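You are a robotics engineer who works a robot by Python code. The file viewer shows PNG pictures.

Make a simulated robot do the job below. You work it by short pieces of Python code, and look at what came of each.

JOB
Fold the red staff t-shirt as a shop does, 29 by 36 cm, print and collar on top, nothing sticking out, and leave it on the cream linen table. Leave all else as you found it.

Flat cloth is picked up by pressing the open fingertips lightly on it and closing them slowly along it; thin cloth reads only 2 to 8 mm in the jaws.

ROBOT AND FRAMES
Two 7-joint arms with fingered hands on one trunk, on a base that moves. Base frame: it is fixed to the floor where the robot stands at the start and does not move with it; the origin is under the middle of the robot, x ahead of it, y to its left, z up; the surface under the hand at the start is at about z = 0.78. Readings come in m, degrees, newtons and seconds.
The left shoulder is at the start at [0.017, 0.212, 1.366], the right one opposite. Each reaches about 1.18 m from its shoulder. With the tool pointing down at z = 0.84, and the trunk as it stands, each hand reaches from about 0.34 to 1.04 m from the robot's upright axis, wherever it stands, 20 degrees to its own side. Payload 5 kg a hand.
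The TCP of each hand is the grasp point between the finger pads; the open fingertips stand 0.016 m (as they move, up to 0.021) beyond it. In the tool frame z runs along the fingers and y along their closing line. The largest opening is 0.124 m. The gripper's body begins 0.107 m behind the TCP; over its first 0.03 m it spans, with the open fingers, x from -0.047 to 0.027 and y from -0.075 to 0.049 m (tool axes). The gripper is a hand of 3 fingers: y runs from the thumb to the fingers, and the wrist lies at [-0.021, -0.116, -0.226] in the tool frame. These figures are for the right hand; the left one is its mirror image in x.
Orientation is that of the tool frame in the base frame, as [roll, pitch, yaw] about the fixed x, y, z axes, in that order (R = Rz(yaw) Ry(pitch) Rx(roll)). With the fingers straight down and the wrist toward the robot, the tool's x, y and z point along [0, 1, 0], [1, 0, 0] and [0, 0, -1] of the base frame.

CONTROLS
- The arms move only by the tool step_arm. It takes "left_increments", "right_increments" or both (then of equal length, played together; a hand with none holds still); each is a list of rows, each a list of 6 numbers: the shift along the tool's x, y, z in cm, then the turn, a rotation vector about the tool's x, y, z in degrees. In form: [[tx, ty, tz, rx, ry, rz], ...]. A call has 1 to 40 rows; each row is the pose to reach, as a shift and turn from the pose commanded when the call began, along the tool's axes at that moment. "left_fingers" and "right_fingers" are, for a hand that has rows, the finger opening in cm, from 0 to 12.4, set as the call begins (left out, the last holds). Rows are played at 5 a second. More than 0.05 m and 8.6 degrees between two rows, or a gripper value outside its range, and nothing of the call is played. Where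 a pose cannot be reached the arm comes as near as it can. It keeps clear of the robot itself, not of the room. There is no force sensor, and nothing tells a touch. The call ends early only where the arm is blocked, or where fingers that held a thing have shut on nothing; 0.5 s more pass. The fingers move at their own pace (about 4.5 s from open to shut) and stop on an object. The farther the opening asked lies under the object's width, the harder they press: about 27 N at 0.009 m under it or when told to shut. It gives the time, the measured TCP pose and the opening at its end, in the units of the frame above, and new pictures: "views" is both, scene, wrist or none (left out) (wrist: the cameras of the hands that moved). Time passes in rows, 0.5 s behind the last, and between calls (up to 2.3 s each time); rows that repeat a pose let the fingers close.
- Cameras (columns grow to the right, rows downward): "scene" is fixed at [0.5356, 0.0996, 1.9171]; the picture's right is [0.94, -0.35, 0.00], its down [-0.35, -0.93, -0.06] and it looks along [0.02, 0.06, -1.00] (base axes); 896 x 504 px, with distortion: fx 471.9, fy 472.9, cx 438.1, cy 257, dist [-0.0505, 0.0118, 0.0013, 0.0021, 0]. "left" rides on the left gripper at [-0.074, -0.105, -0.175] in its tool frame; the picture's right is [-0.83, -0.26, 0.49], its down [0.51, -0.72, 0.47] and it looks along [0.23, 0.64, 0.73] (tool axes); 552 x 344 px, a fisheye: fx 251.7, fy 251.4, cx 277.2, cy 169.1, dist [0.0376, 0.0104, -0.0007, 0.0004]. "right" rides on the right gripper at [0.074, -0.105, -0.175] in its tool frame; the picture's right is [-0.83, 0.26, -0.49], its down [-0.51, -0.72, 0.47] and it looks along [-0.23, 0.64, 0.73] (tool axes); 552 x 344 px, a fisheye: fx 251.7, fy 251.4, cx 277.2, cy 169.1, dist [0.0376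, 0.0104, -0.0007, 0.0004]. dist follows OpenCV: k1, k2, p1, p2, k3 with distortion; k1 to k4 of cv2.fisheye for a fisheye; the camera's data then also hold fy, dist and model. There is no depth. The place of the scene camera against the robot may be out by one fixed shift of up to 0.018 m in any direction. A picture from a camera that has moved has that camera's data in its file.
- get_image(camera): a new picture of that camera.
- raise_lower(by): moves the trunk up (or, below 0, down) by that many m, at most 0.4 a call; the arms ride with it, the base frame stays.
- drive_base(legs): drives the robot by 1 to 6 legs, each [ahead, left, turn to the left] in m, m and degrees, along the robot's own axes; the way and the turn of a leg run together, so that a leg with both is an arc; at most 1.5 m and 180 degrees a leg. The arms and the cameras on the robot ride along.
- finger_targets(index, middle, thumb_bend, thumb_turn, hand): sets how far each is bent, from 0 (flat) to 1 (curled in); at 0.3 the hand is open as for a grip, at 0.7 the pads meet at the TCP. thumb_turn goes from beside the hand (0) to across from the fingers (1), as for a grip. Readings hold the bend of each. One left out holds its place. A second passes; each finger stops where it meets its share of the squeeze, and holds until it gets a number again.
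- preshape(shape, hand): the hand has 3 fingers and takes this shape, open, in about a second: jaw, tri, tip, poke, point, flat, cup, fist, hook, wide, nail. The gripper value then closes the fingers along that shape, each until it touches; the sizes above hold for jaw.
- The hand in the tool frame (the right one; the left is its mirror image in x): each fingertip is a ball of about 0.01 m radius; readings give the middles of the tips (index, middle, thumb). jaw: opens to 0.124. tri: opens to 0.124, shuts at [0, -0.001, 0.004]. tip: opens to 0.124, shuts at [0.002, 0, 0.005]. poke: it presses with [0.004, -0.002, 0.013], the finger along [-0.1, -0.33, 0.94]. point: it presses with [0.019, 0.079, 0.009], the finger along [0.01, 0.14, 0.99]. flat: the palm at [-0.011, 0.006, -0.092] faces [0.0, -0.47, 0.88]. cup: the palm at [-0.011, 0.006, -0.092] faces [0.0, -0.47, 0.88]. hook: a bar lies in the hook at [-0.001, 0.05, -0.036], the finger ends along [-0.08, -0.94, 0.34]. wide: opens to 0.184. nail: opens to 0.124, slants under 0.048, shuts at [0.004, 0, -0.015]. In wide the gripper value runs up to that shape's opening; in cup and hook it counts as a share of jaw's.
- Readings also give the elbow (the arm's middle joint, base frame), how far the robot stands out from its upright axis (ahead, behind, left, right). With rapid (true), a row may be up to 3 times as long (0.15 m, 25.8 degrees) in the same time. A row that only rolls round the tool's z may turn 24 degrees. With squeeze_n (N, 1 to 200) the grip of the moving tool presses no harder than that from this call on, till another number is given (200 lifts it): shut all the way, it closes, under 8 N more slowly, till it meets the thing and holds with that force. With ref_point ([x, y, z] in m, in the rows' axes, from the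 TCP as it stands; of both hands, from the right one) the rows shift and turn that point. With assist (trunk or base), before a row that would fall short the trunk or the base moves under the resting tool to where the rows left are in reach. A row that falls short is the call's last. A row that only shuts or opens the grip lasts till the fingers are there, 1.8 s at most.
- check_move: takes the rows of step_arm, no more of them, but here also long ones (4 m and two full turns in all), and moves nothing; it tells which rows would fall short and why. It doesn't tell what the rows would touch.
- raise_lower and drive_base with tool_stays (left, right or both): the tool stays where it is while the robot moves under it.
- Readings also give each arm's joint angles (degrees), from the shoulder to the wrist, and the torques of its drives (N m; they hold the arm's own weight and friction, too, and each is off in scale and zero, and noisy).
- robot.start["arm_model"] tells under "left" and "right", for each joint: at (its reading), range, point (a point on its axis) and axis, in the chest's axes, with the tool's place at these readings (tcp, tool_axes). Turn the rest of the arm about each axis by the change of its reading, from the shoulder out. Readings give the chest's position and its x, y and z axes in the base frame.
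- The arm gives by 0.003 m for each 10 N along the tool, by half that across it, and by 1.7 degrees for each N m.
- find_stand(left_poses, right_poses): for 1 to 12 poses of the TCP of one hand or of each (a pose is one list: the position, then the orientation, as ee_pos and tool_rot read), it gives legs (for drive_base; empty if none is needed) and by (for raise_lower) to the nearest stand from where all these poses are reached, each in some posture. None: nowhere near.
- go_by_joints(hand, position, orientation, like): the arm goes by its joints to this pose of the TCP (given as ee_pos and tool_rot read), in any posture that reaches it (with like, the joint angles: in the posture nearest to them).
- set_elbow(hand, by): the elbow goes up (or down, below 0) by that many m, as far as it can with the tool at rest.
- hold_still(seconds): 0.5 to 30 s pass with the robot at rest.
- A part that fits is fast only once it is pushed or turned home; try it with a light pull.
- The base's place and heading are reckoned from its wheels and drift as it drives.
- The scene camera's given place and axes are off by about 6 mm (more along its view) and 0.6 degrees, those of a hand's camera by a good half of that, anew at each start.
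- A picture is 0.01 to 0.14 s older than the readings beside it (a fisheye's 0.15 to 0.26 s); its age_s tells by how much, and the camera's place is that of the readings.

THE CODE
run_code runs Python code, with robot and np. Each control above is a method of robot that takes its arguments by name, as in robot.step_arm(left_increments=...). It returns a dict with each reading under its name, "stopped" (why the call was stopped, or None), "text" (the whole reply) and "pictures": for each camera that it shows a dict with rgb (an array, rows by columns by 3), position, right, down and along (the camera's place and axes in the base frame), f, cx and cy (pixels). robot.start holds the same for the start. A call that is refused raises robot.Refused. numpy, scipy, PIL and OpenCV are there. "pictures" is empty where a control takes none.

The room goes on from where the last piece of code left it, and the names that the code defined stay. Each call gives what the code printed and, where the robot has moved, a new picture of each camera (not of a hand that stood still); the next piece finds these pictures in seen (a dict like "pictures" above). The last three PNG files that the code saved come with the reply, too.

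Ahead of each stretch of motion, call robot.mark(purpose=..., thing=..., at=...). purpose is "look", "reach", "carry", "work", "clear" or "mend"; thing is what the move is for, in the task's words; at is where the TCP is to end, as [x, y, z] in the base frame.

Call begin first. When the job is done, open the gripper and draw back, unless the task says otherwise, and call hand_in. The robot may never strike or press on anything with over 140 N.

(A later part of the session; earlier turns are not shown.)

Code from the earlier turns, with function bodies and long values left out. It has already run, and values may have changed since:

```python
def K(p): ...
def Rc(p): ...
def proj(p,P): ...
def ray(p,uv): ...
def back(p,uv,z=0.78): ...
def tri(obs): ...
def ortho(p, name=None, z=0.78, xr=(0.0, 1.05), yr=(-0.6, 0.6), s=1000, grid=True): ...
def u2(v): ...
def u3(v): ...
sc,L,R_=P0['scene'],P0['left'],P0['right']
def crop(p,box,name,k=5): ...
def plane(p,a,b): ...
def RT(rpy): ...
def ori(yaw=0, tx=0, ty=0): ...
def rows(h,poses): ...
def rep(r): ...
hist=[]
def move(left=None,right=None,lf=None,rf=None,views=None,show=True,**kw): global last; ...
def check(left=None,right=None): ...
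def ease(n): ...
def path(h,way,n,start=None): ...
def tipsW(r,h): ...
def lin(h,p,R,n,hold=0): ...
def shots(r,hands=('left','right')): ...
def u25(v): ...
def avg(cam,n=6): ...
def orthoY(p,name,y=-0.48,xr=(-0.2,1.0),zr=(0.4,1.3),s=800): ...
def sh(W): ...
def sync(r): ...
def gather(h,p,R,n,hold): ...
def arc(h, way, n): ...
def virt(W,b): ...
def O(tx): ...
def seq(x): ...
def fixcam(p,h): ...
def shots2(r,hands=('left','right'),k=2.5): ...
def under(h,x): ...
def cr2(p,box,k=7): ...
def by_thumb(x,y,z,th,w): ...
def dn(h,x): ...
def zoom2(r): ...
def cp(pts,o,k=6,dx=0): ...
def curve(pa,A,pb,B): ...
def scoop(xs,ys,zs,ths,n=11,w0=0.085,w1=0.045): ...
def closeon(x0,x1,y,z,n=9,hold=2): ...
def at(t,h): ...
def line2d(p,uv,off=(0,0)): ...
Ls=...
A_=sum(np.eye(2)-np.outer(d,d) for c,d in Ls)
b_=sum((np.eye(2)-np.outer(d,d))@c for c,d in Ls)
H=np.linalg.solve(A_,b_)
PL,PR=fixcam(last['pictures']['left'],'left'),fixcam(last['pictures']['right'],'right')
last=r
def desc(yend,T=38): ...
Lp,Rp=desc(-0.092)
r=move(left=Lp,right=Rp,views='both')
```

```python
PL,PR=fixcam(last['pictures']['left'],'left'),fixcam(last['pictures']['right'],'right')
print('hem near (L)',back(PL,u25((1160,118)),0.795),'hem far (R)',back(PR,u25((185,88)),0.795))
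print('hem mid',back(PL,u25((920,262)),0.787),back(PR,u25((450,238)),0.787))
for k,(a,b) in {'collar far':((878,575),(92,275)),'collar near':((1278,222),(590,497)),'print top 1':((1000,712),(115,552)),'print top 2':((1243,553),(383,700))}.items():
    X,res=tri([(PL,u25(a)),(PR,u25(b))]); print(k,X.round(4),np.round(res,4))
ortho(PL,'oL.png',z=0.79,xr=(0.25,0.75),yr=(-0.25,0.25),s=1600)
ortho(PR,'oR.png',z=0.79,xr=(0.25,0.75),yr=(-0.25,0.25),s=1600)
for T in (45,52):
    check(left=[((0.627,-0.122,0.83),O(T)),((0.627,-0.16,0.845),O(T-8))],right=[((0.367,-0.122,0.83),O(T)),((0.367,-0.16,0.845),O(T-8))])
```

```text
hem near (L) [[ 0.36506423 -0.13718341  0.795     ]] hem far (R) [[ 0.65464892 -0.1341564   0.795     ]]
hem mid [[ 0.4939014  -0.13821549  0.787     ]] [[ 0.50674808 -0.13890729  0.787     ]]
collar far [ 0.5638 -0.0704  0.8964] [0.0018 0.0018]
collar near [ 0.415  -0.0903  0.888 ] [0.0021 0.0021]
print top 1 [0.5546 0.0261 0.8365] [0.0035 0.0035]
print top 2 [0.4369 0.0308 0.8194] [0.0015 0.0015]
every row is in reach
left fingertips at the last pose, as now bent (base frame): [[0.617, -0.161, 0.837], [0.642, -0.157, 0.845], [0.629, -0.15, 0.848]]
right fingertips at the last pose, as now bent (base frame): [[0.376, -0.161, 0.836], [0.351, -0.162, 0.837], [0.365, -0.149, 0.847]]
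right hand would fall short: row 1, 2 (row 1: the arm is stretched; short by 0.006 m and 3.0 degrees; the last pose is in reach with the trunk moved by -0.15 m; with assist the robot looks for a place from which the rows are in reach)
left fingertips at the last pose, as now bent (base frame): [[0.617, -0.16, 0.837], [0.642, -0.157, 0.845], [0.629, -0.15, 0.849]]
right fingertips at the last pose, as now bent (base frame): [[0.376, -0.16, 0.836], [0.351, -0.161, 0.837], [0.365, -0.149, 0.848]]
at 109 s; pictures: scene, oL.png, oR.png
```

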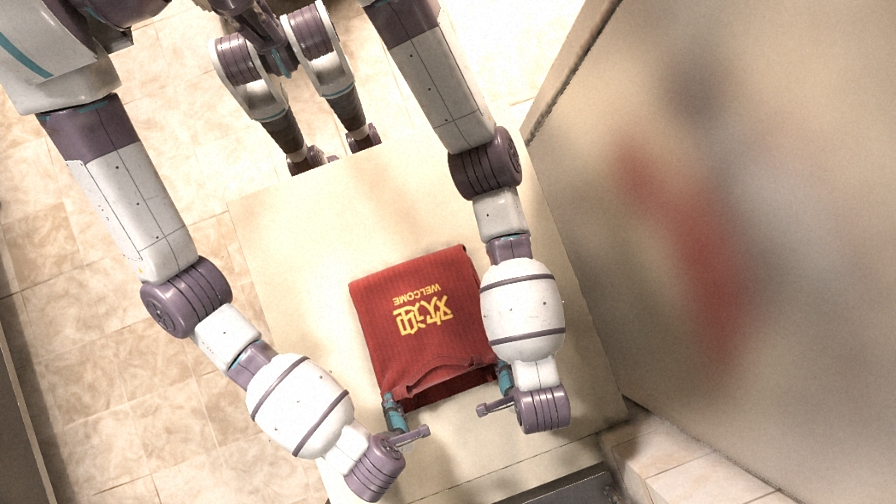

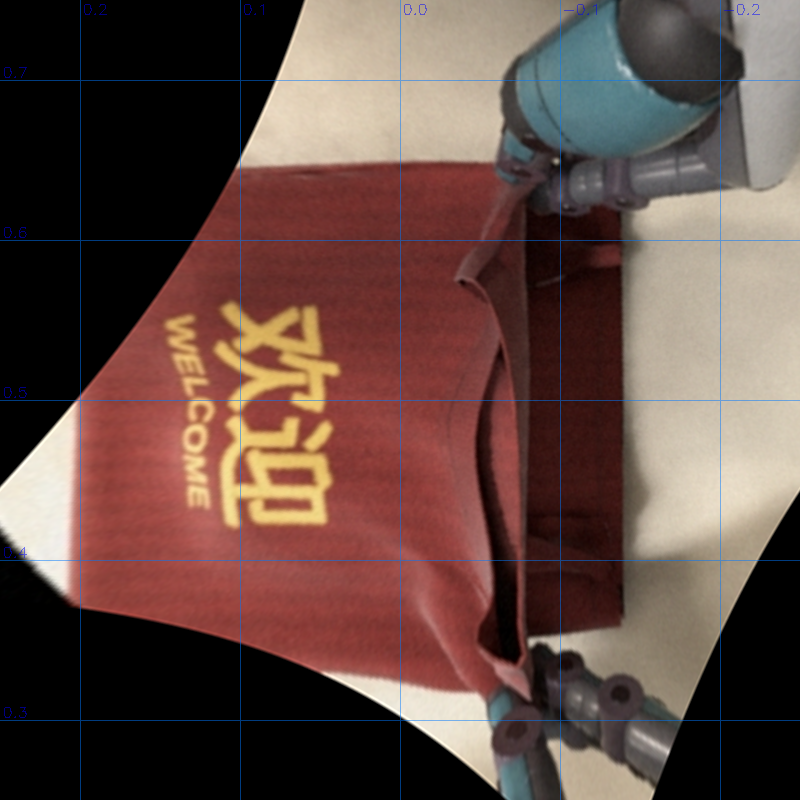

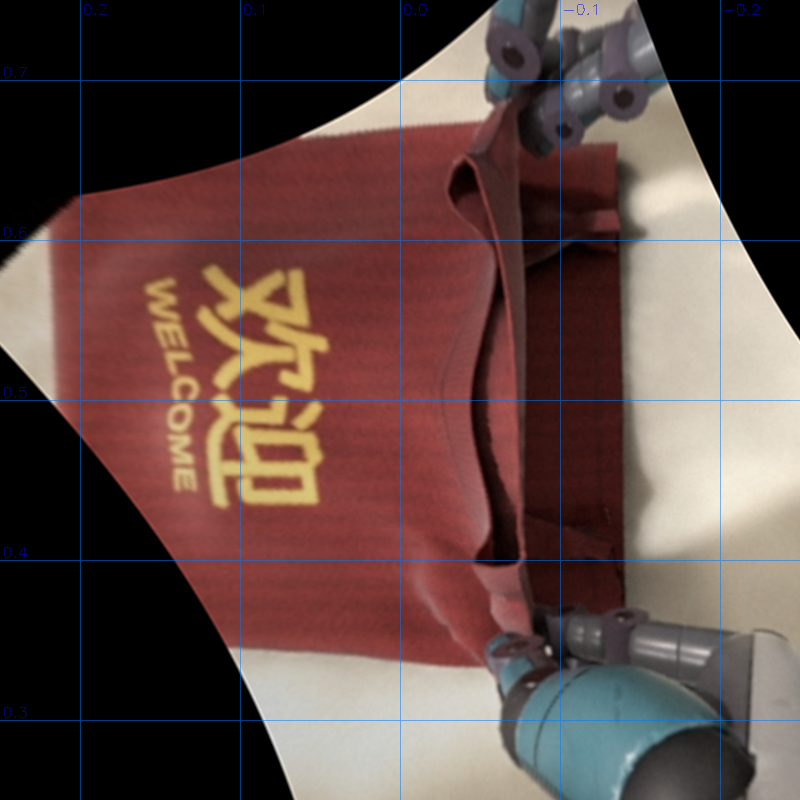

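```python
Lp=arc('left',[((0.626,-0.112,0.836),O(42)),((0.627,-0.125,0.824),O(45))],7)
Rp=arc('right',[((0.369,-0.112,0.836),O(42)),((0.371,-0.125,0.824),O(45))],7)
c=check(left=Lp,right=Rp)
if 'every row is in reach' in c['text']:
    r=move(left=Lp,right=Rp,views='both'); shots2(r)
```

```text
every row is in reach
left fingertips at the last pose, as now bent (base frame): [[0.617, -0.124, 0.816], [0.642, -0.122, 0.824], [0.629, -0.115, 0.828]]
right fingertips at the last pose, as now bent (base frame): [[0.38, -0.125, 0.815], [0.355, -0.125, 0.816], [0.369, -0.114, 0.827]]
t 110.8 stopped None
left pos [0.6269, -0.1239, 0.825] err mm [-0.1  1.1  1. ] rot err [ 0.1 -0.2  0. ] w 0.0
   tips [[-0.0098, 0.006, 0.0058], [0.0146, -0.0009, 0.0017], [0.0023, -0.0088, 0.0042]] bend [0.67, 0.73, 0.7, 1.0]
   q [64.7, 10.1, -22.4, 36.3, 24.3, -95.7, 4.8] tau [48.8, 4.72, 3.97, 13.53, 0.11, -0.15, -0.1] elbow [0.6701, 0.2378, 1.1171]
right pos [0.3702, -0.125, 0.8238] err mm [-0.8  0.  -0.2] rot err [-0.1  0.  -0.1] w 0.0
   tips [[0.0104, 0.006, 0.0068], [-0.0155, 0.006, 0.0056], [-0.0009, -0.0102, 0.005]] bend [0.68, 0.71, 0.7, 1.0]
   q [72.4, -2.1, -47.3, 25.2, 43.0, -88.1, 20.2] tau [68.56, -3.78, 1.44, 8.36, 0.34, -0.44, 0.13] elbow [0.22, 0.2099, 1.1641]
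chest [0.3895, 0.6625, 1.3695] base [0.3952, 0.6589, -90.2]
at 111 s; pictures: scene, right, left, o_scene.png, left.png, right.png
```

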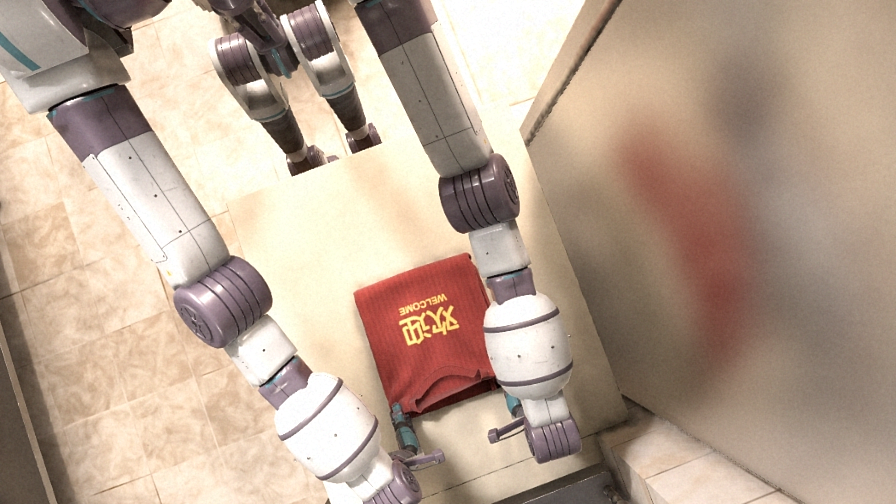

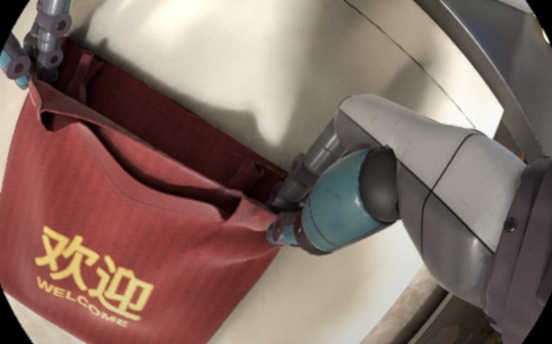

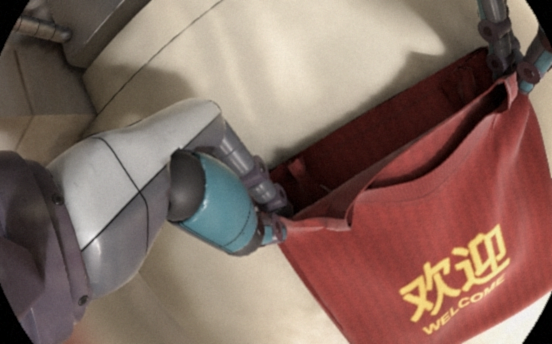

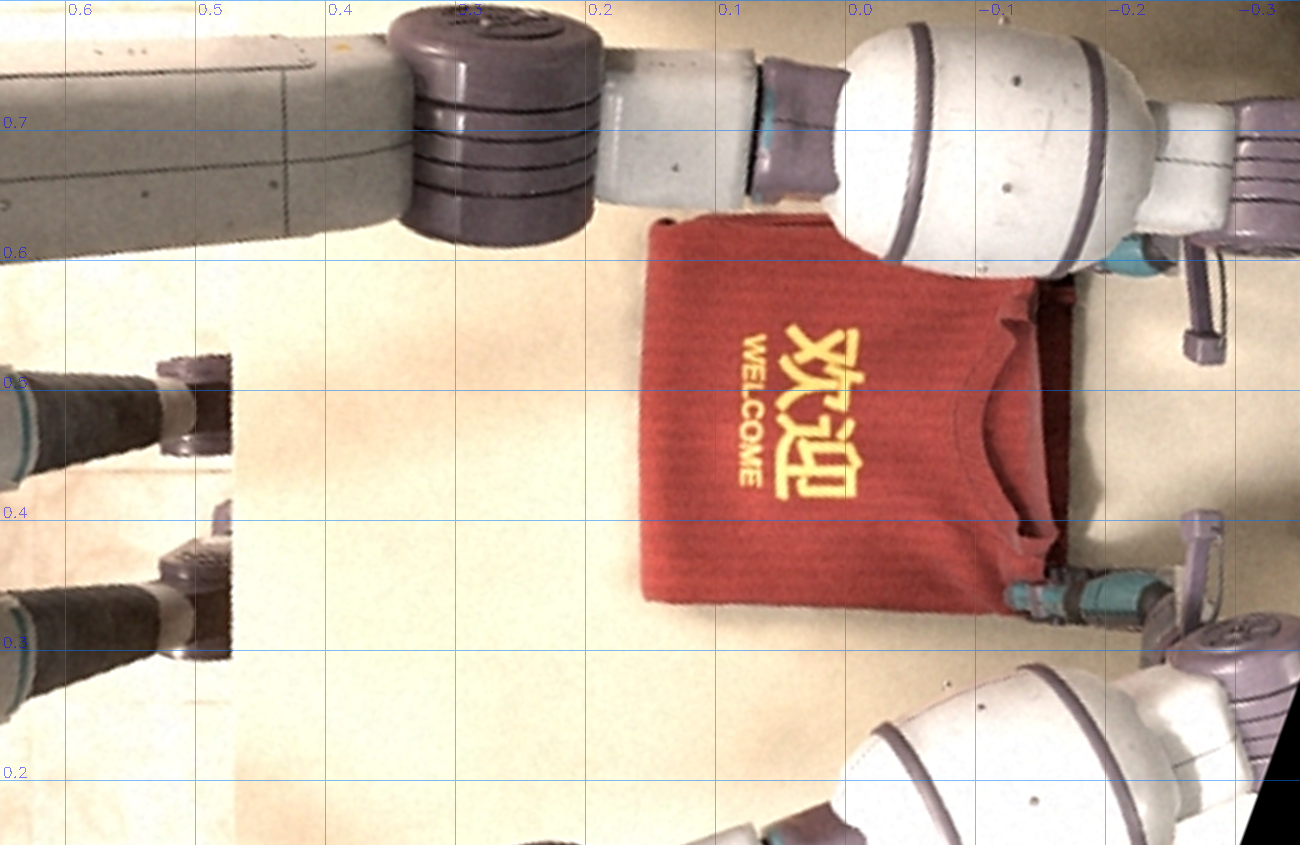

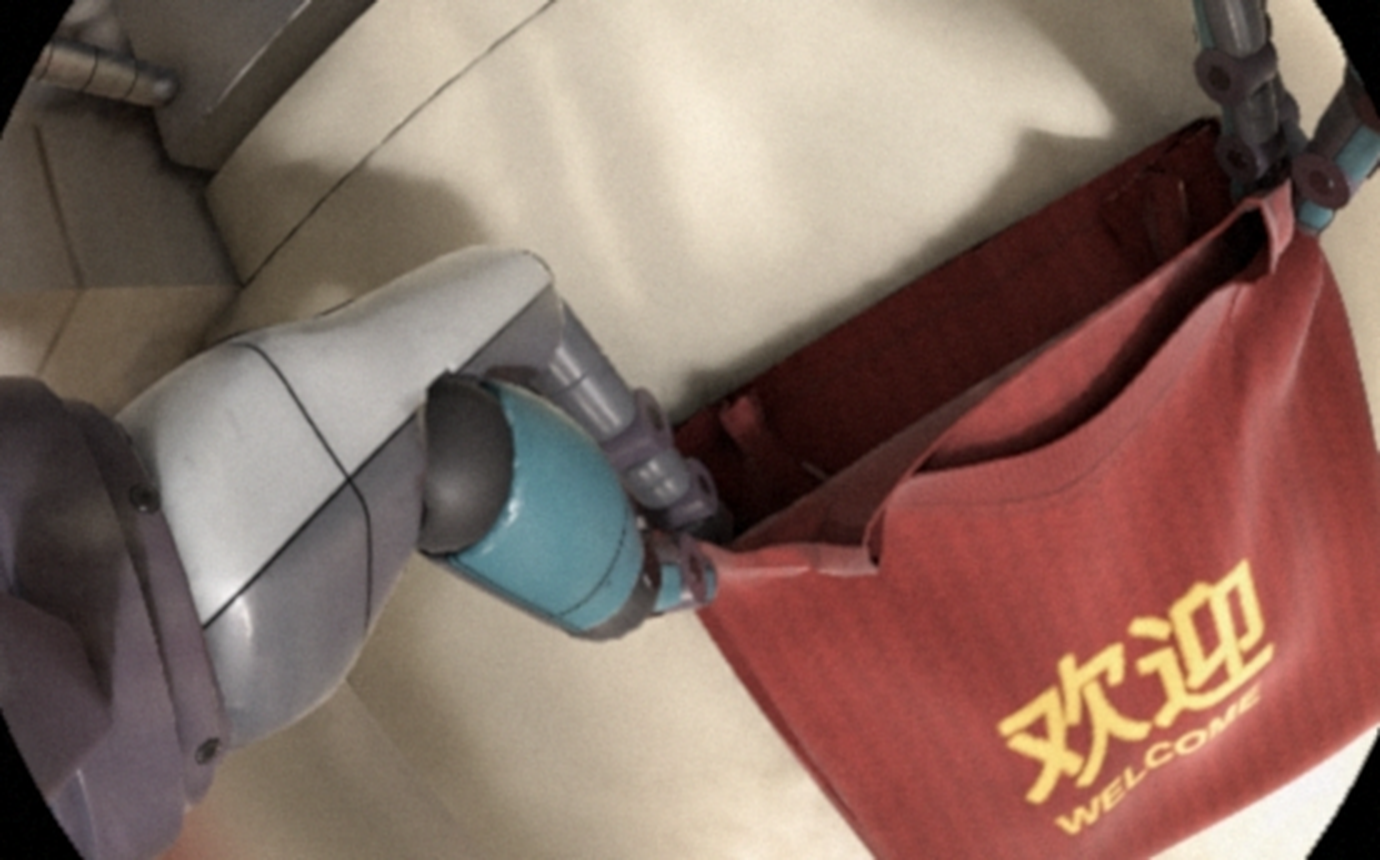

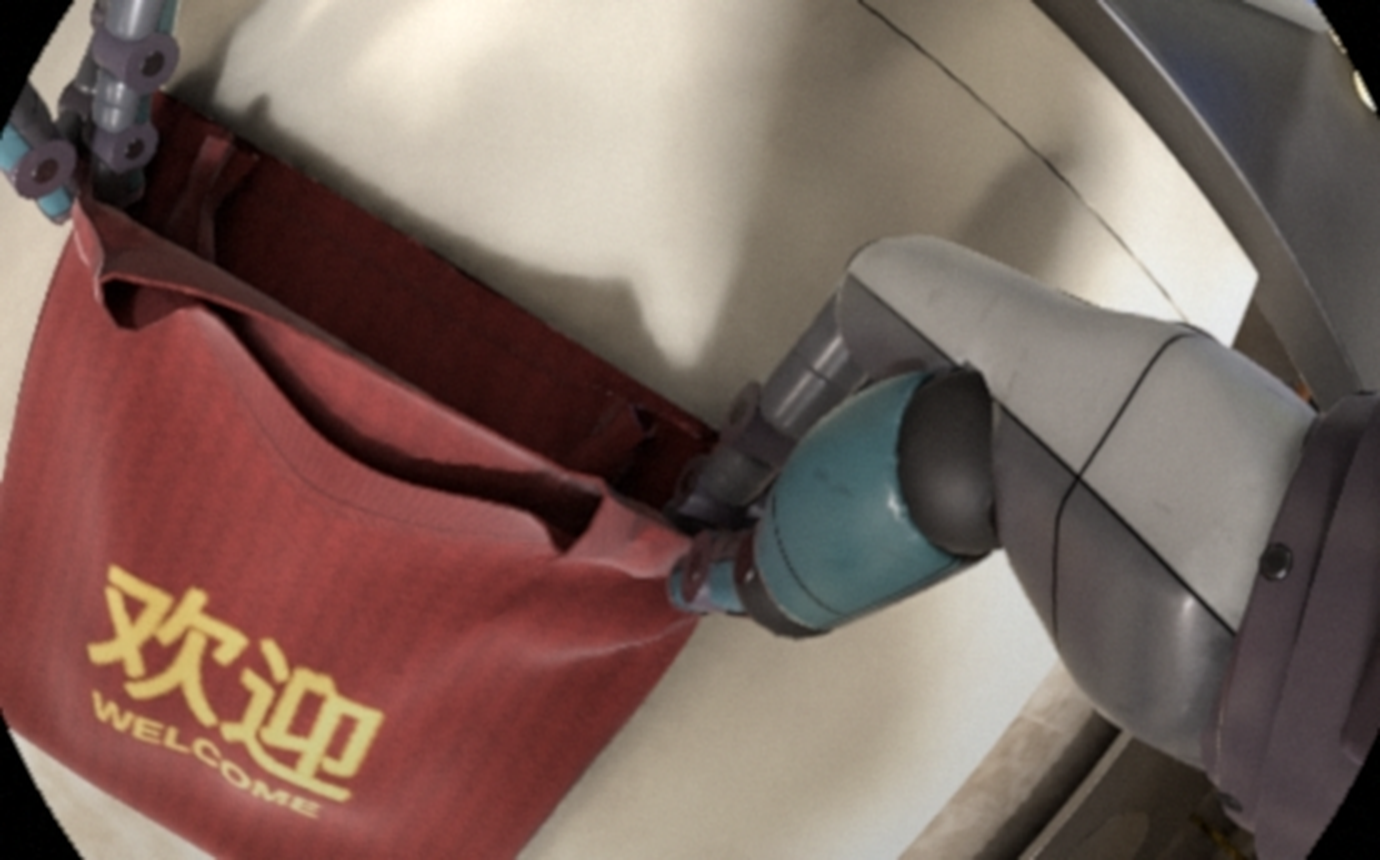

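```python
robot.mark(purpose="work",thing="red staff t-shirt: roll the fold on so the shoulders cover the hem",at=[0.627,-0.148,0.825])
yz=[(-0.122,0.872,40),(-0.127,0.918,34),(-0.141,0.880,36),(-0.149,0.838,39),(-0.148,0.824,40)]
Lp=arc('left',[((0.627,y,z),O(t)) for y,z,t in yz],14)
Rp=arc('right',[((0.372,y,z),O(t)) for y,z,t in yz],14)
c=check(left=Lp,right=Rp)
if 'every row is in reach' in c['text']:
    r=move(left=Lp,right=Rp,views='both'); shots2(r)
```

```text
every row is in reach
left fingertips at the last pose, as now bent (base frame): [[0.617, -0.148, 0.816], [0.642, -0.145, 0.824], [0.629, -0.138, 0.827]]
right fingertips at the last pose, as now bent (base frame): [[0.381, -0.149, 0.815], [0.356, -0.149, 0.816], [0.37, -0.137, 0.826]]
t 114.9 stopped None
left pos [0.6277, -0.1478, 0.8248] err mm [0.7 0.2 0.8] rot err [-0.3 -0.1  0.1] w 0.0
   tips [[-0.0098, 0.006, 0.0058], [0.0146, -0.0009, 0.0017], [0.0023, -0.0088, 0.0042]] bend [0.67, 0.73, 0.7, 1.0]
   q [64.7, 10.0, -21.5, 36.7, 23.2, -91.1, 4.7] tau [47.97, 4.27, 3.35, 13.69, 0.22, 0.02, -0.18] elbow [0.6699, 0.237, 1.1179]
right pos [0.3708, -0.1478, 0.824] err mm [-1.2  0.2  0. ] rot err [-0.2  0.2 -0.1] w 0.0
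   tips [[0.0104, 0.006, 0.0068], [-0.0155, 0.006, 0.0056], [-0.0009, -0.0102, 0.005]] bend [0.68, 0.71, 0.7, 1.0]
   q [72.9, -2.0, -48.3, 25.3, 42.2, -83.6, 20.6] tau [68.67, -4.31, 1.07, 8.1, 0.21, -0.22, 0.16] elbow [0.2199, 0.209, 1.168]
chest [0.3897, 0.6628, 1.3698] base [0.3952, 0.6589, -90.2]
at 115 s; pictures: scene, right, left, o_scene.png, left.png, right.png
```

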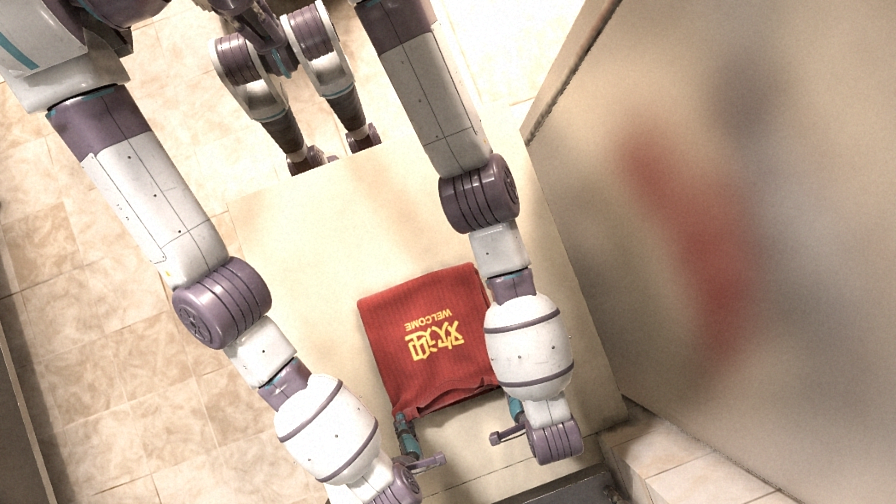

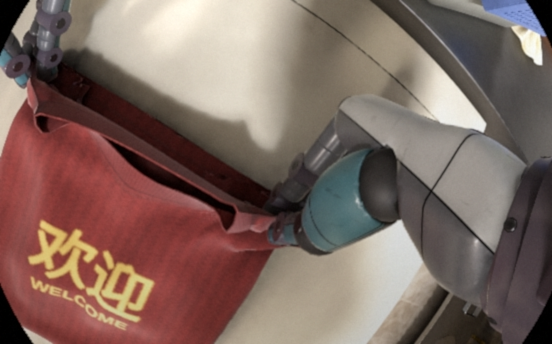

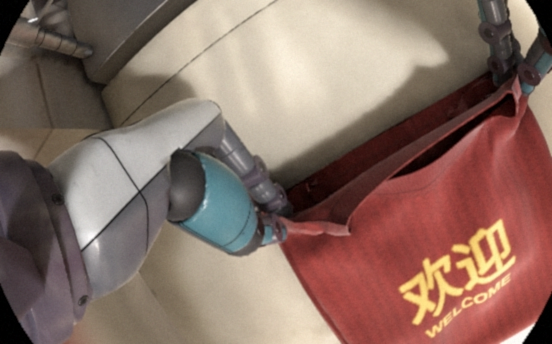

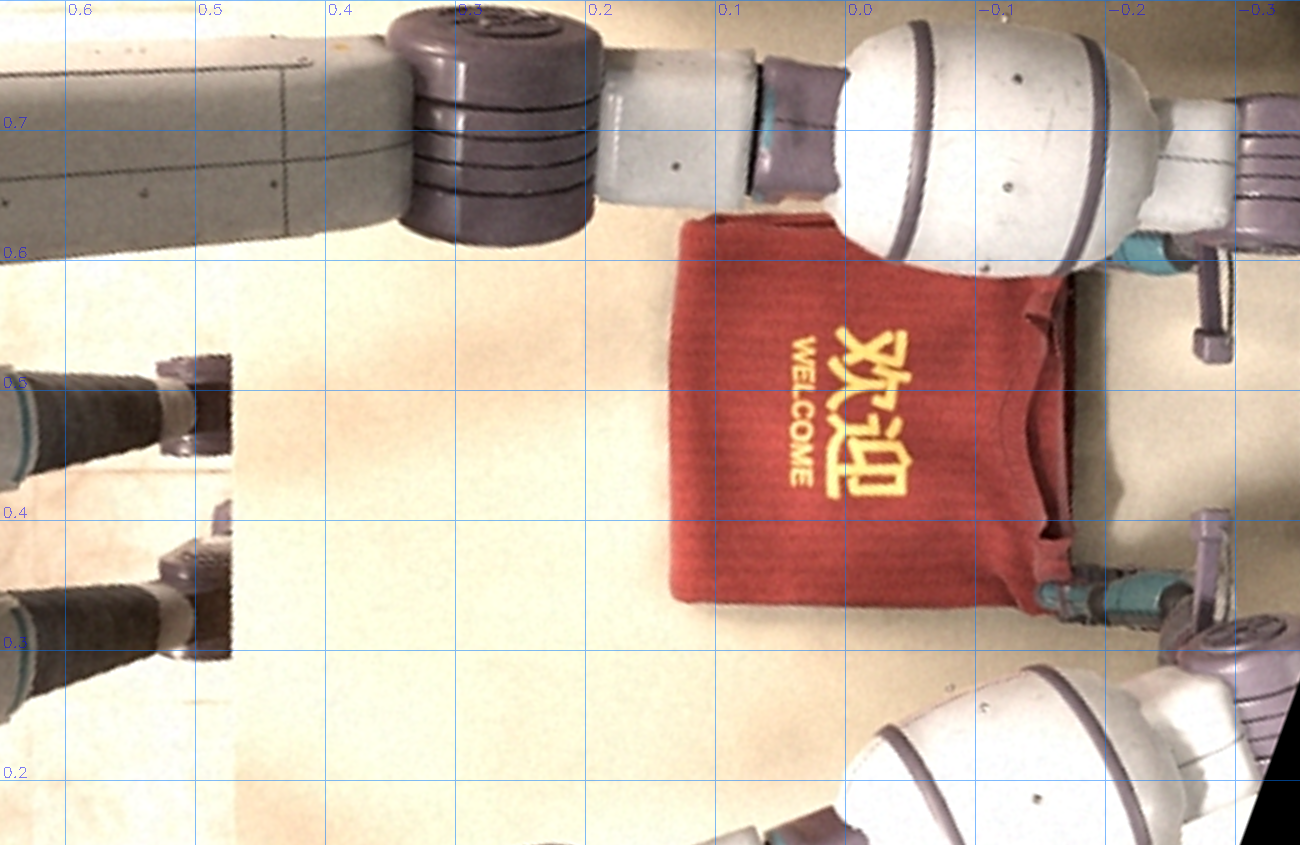

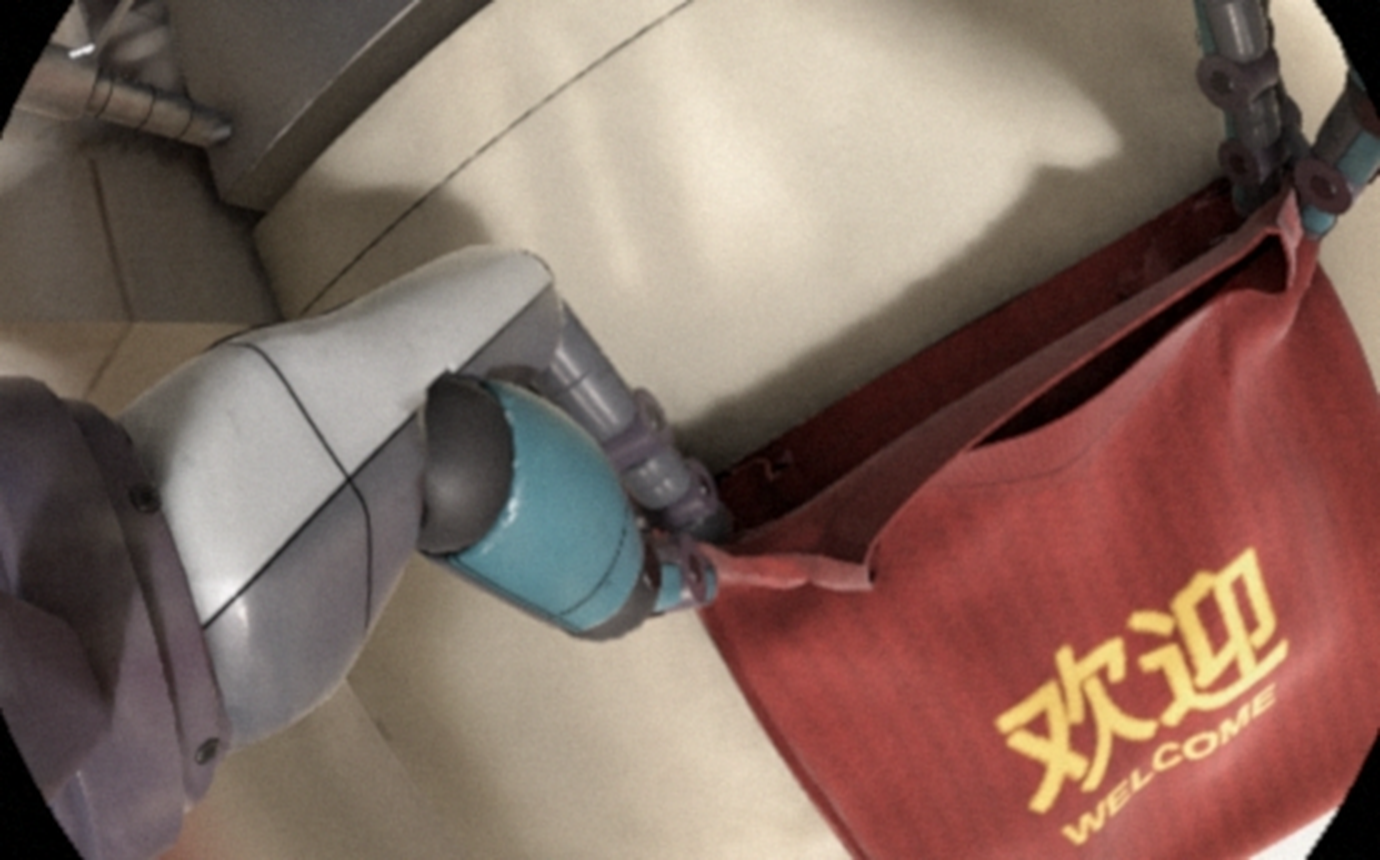

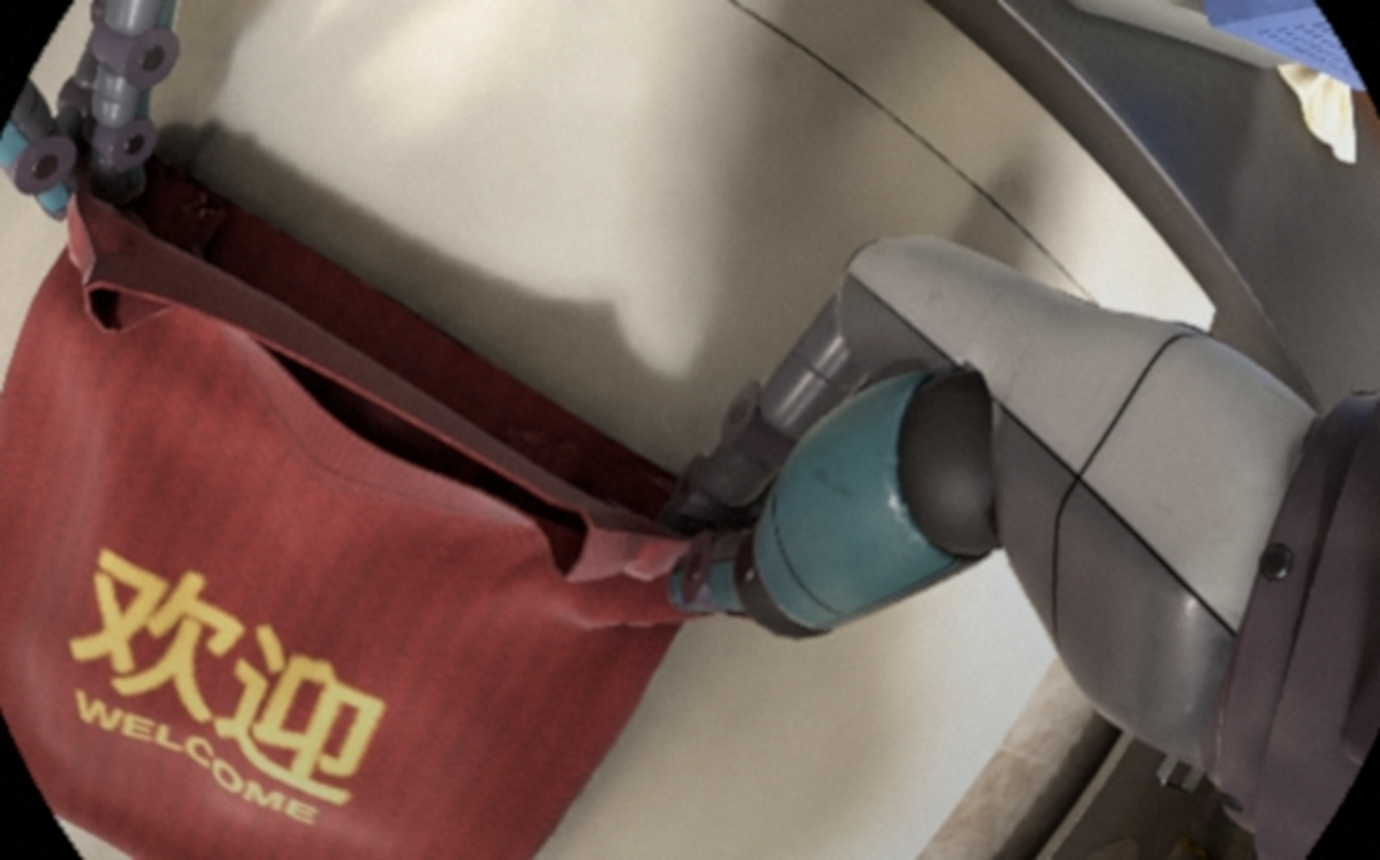

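```python
Lp=lin('left',(0.628,-0.157,0.823),O(37),3); Rp=lin('right',(0.371,-0.157,0.823),O(37),3)
c=check(left=Lp,right=Rp)
if 'every row is in reach' in c['text']:
    r=move(left=Lp,right=Rp,show=False)
    robot.mark(purpose="clear",thing="red staff t-shirt: let go of the shoulders",at=[0.64,-0.20,0.87])
    Lp=lin('left',(0.632,-0.176,0.827),O(26),7); Rp=lin('right',(0.367,-0.176,0.827),O(26),7)
    c=check(left=Lp,right=Rp)
    if 'every row is in reach' in c['text']:
        r=move(left=Lp,right=Rp,lf=3.0,rf=3.0,views='both'); shots2(r)
```

```text
every row is in reach
left fingertips at the last pose, as now bent (base frame): [[0.618, -0.158, 0.815], [0.643, -0.154, 0.823], [0.63, -0.147, 0.826]]
right fingertips at the last pose, as now bent (base frame): [[0.38, -0.158, 0.814], [0.355, -0.159, 0.815], [0.369, -0.146, 0.825]]
every row is in reach
left fingertips at the last pose, as now bent (base frame): [[0.622, -0.178, 0.82], [0.647, -0.174, 0.826], [0.634, -0.166, 0.828]]
right fingertips at the last pose, as now bent (base frame): [[0.376, -0.179, 0.819], [0.351, -0.179, 0.82], [0.365, -0.165, 0.827]]
t 118.8 stopped None
left pos [0.6322, -0.1758, 0.8274] err mm [0.2 0.2 0.4] rot err [ 0.  -0.2  0.1] w 0.03
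   tips [[-0.0085, 0.0257, 0.0045], [0.0164, 0.0239, 0.0048], [-0.0001, -0.0256, 0.0034]] bend [0.6, 0.6, 0.6, 1.0]
   q [58.3, 12.8, -20.3, 50.5, 21.9, -83.9, 7.3] tau [46.93, 5.25, 5.14, 15.08, 0.28, 0.41, 0.07] elbow [0.6939, 0.271, 1.077]
right pos [0.3659, -0.1749, 0.8259] err mm [-1.1  1.1 -1.1] rot err [0.1 0.  0.1] w 0.032
   tips [[0.0095, 0.0235, 0.0044], [-0.0151, 0.0244, 0.0038], [-0.0008, -0.0262, 0.0037]] bend [0.61, 0.6, 0.6, 1.0]
   q [68.0, 5.8, -52.9, 44.4, 39.7, -77.3, 29.3] tau [67.76, -2.52, 4.6, 8.51, 0.11, 0.03, 0.18] elbow [0.156, 0.2282, 1.129]
chest [0.3897, 0.6627, 1.3698] base [0.3952, 0.6589, -90.2]
at 119 s; pictures: scene, right, left, o_scene.png, left.png, right.png
```

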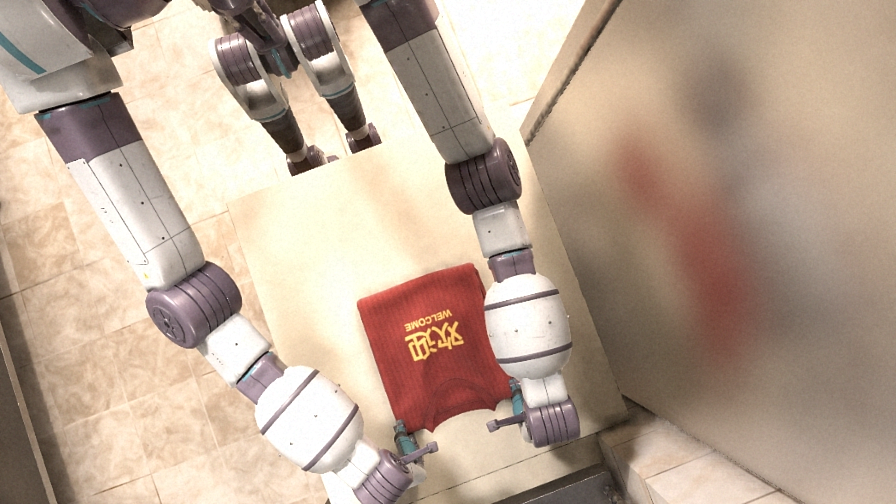

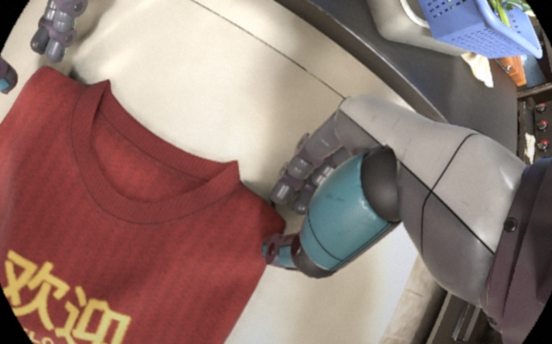

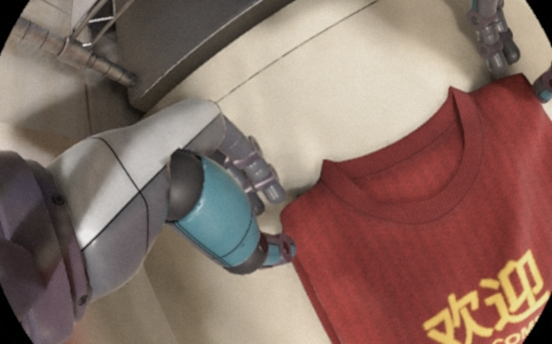

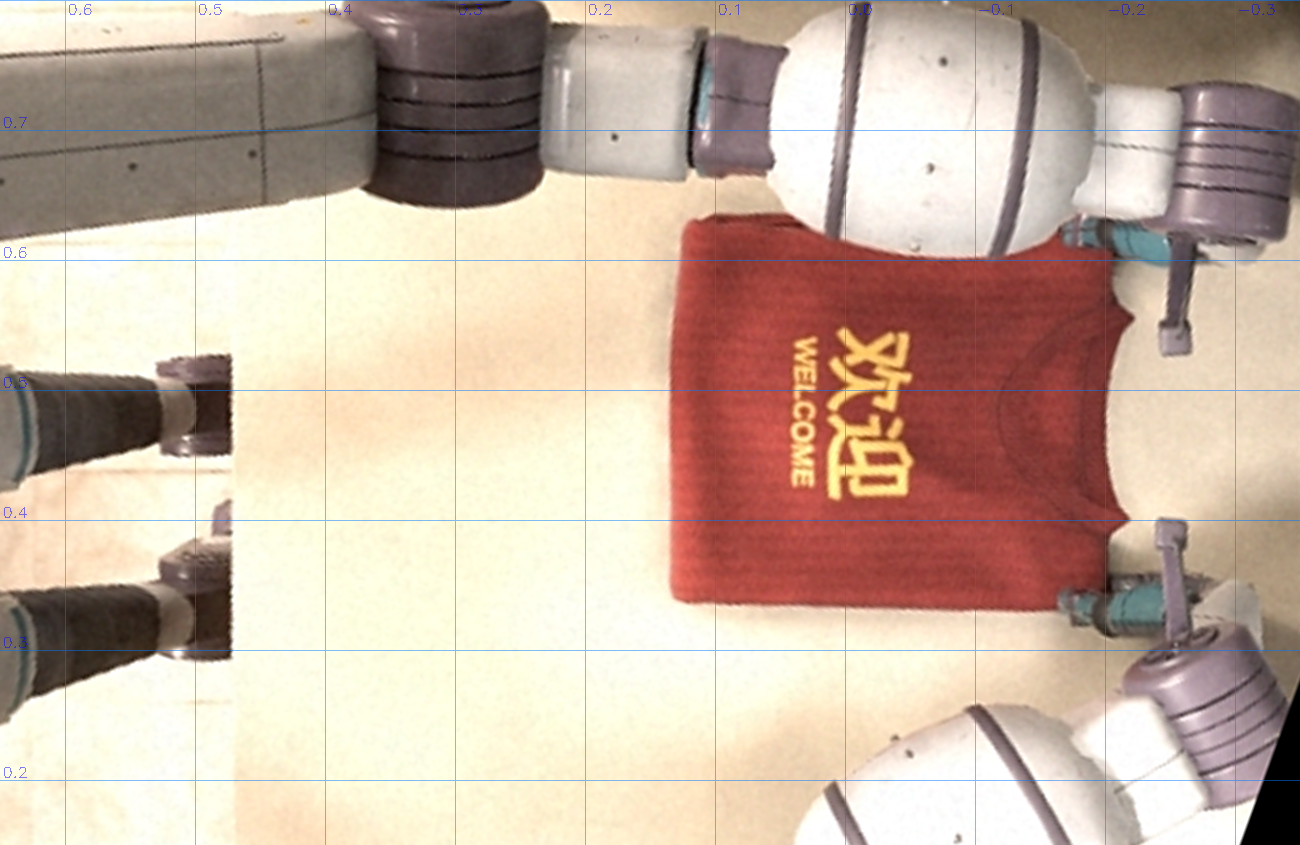

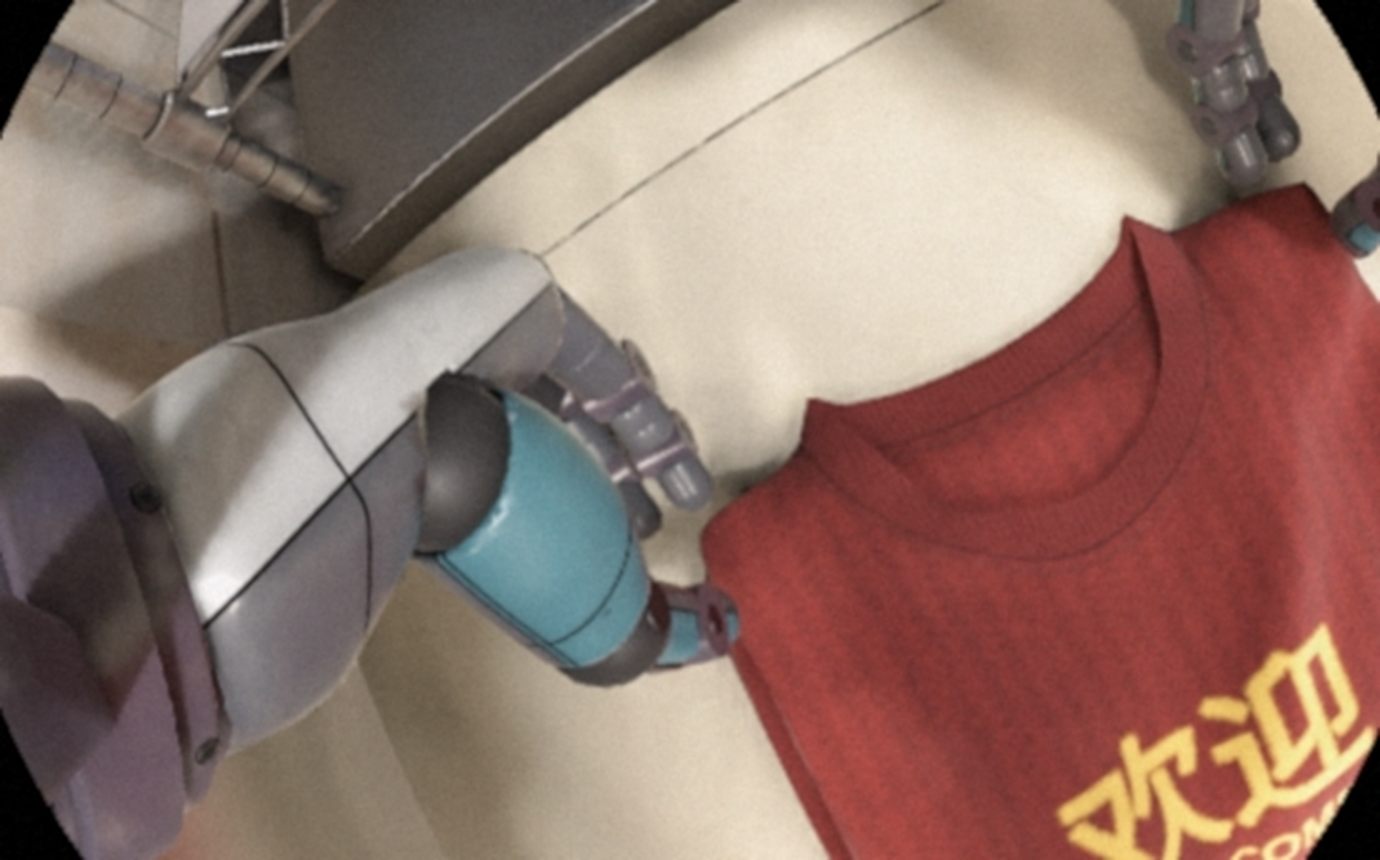

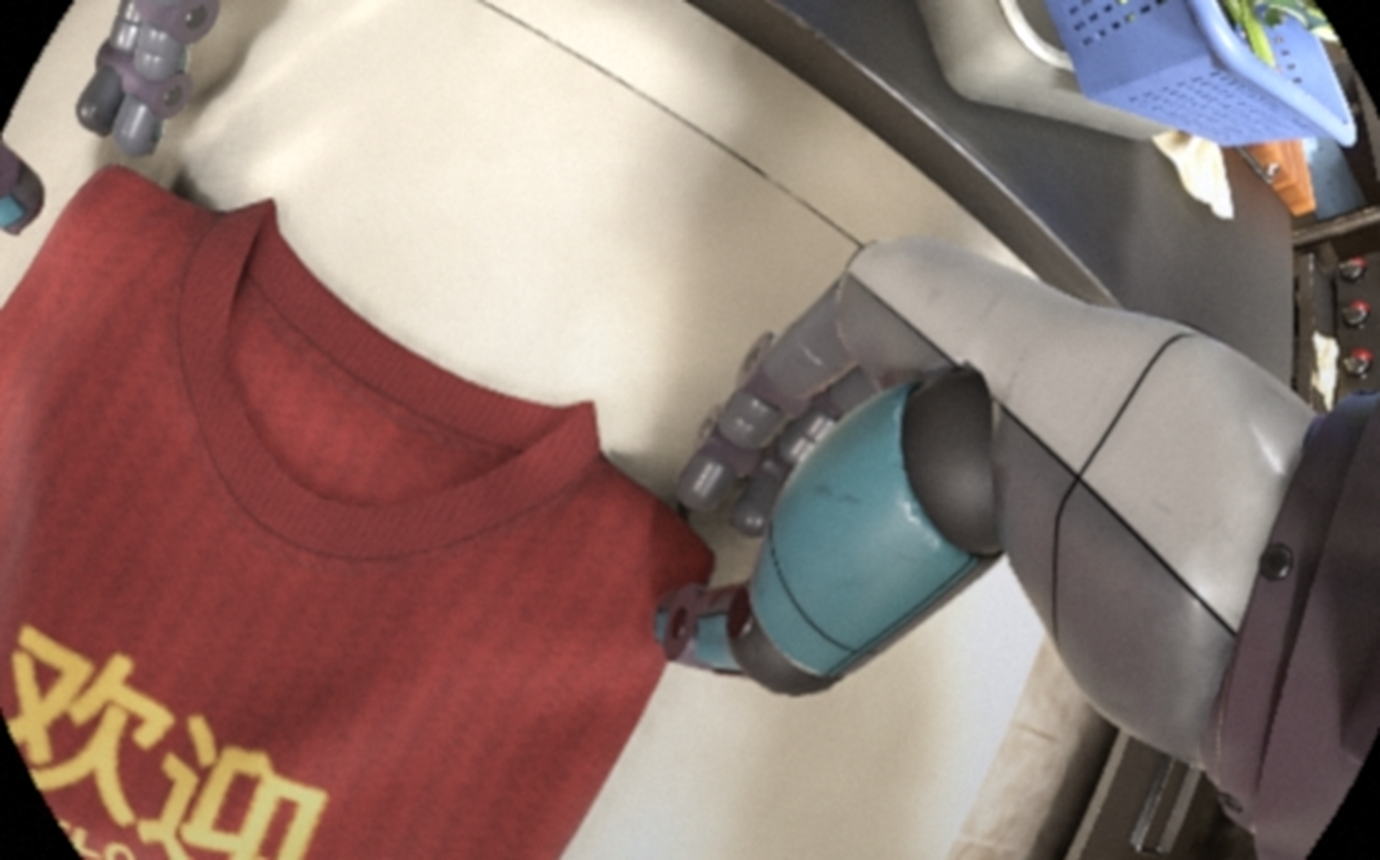

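```python
L=path('left',[((0.632,-0.178,0.86),O(25)),((0.632,-0.165,0.95),O(18))],7)
R=path('right',[((0.367,-0.178,0.86),O(25)),((0.367,-0.165,0.95),O(18))],7)
c=check(left=L,right=R)
```

```text
every row is in reach
left fingertips at the last pose, as now bent (base frame): [[0.623, -0.187, 0.938], [0.648, -0.186, 0.938], [0.632, -0.138, 0.955]]
right fingertips at the last pose, as now bent (base frame): [[0.375, -0.186, 0.938], [0.351, -0.187, 0.938], [0.366, -0.139, 0.955]]
at 119 s; pictures: scene
```

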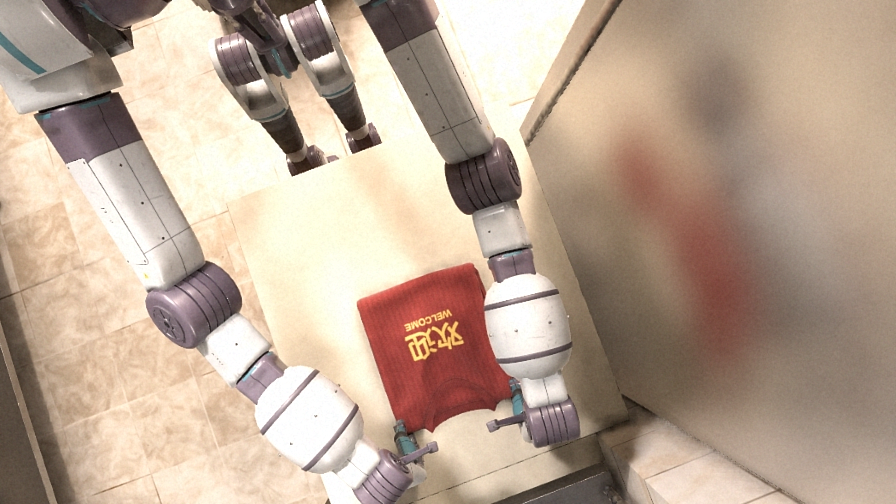

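```python
robot.mark(purpose="clear",thing="red staff t-shirt",at=[0.632,-0.165,0.95])
r=move(left=L,right=R,lf=5,rf=5,views='both')
shots2(r)
```

```text
t 120.8 stopped None
left pos [0.6318, -0.1652, 0.9501] err mm [-0.2 -0.2  0.1] rot err [ 0.  -0.1  0.1] w 0.048
   tips [[-0.0082, 0.0357, 0.0053], [0.0156, 0.0336, 0.0058], [0.0001, -0.0358, 0.0035]] bend [0.54, 0.54, 0.55, 1.0]
   q [55.6, 17.2, -18.8, 72.2, 23.0, -93.3, 11.9] tau [44.17, 7.22, 6.82, 13.89, 0.2, 0.68, -0.03] elbow [0.73, 0.29, 1.0659]
right pos [0.3658, -0.1652, 0.9497] err mm [-1.2 -0.2 -0.3] rot err [-0.1  0.1  0. ] w 0.05
   tips [[0.0091, 0.035, 0.0051], [-0.0152, 0.0354, 0.0036], [0.0002, -0.0358, 0.0028]] bend [0.54, 0.54, 0.55, 1.0]
   q [68.5, 13.9, -52.5, 68.1, 38.0, -86.4, 38.5] tau [65.37, -1.01, 7.87, 7.22, -0.13, 0.19, 0.17] elbow [0.089, 0.2321, 1.1369]
chest [0.3896, 0.6622, 1.3697] base [0.3952, 0.6588, -90.2]
at 121 s; pictures: scene, right, left, o_scene.png, left.png, right.png
```

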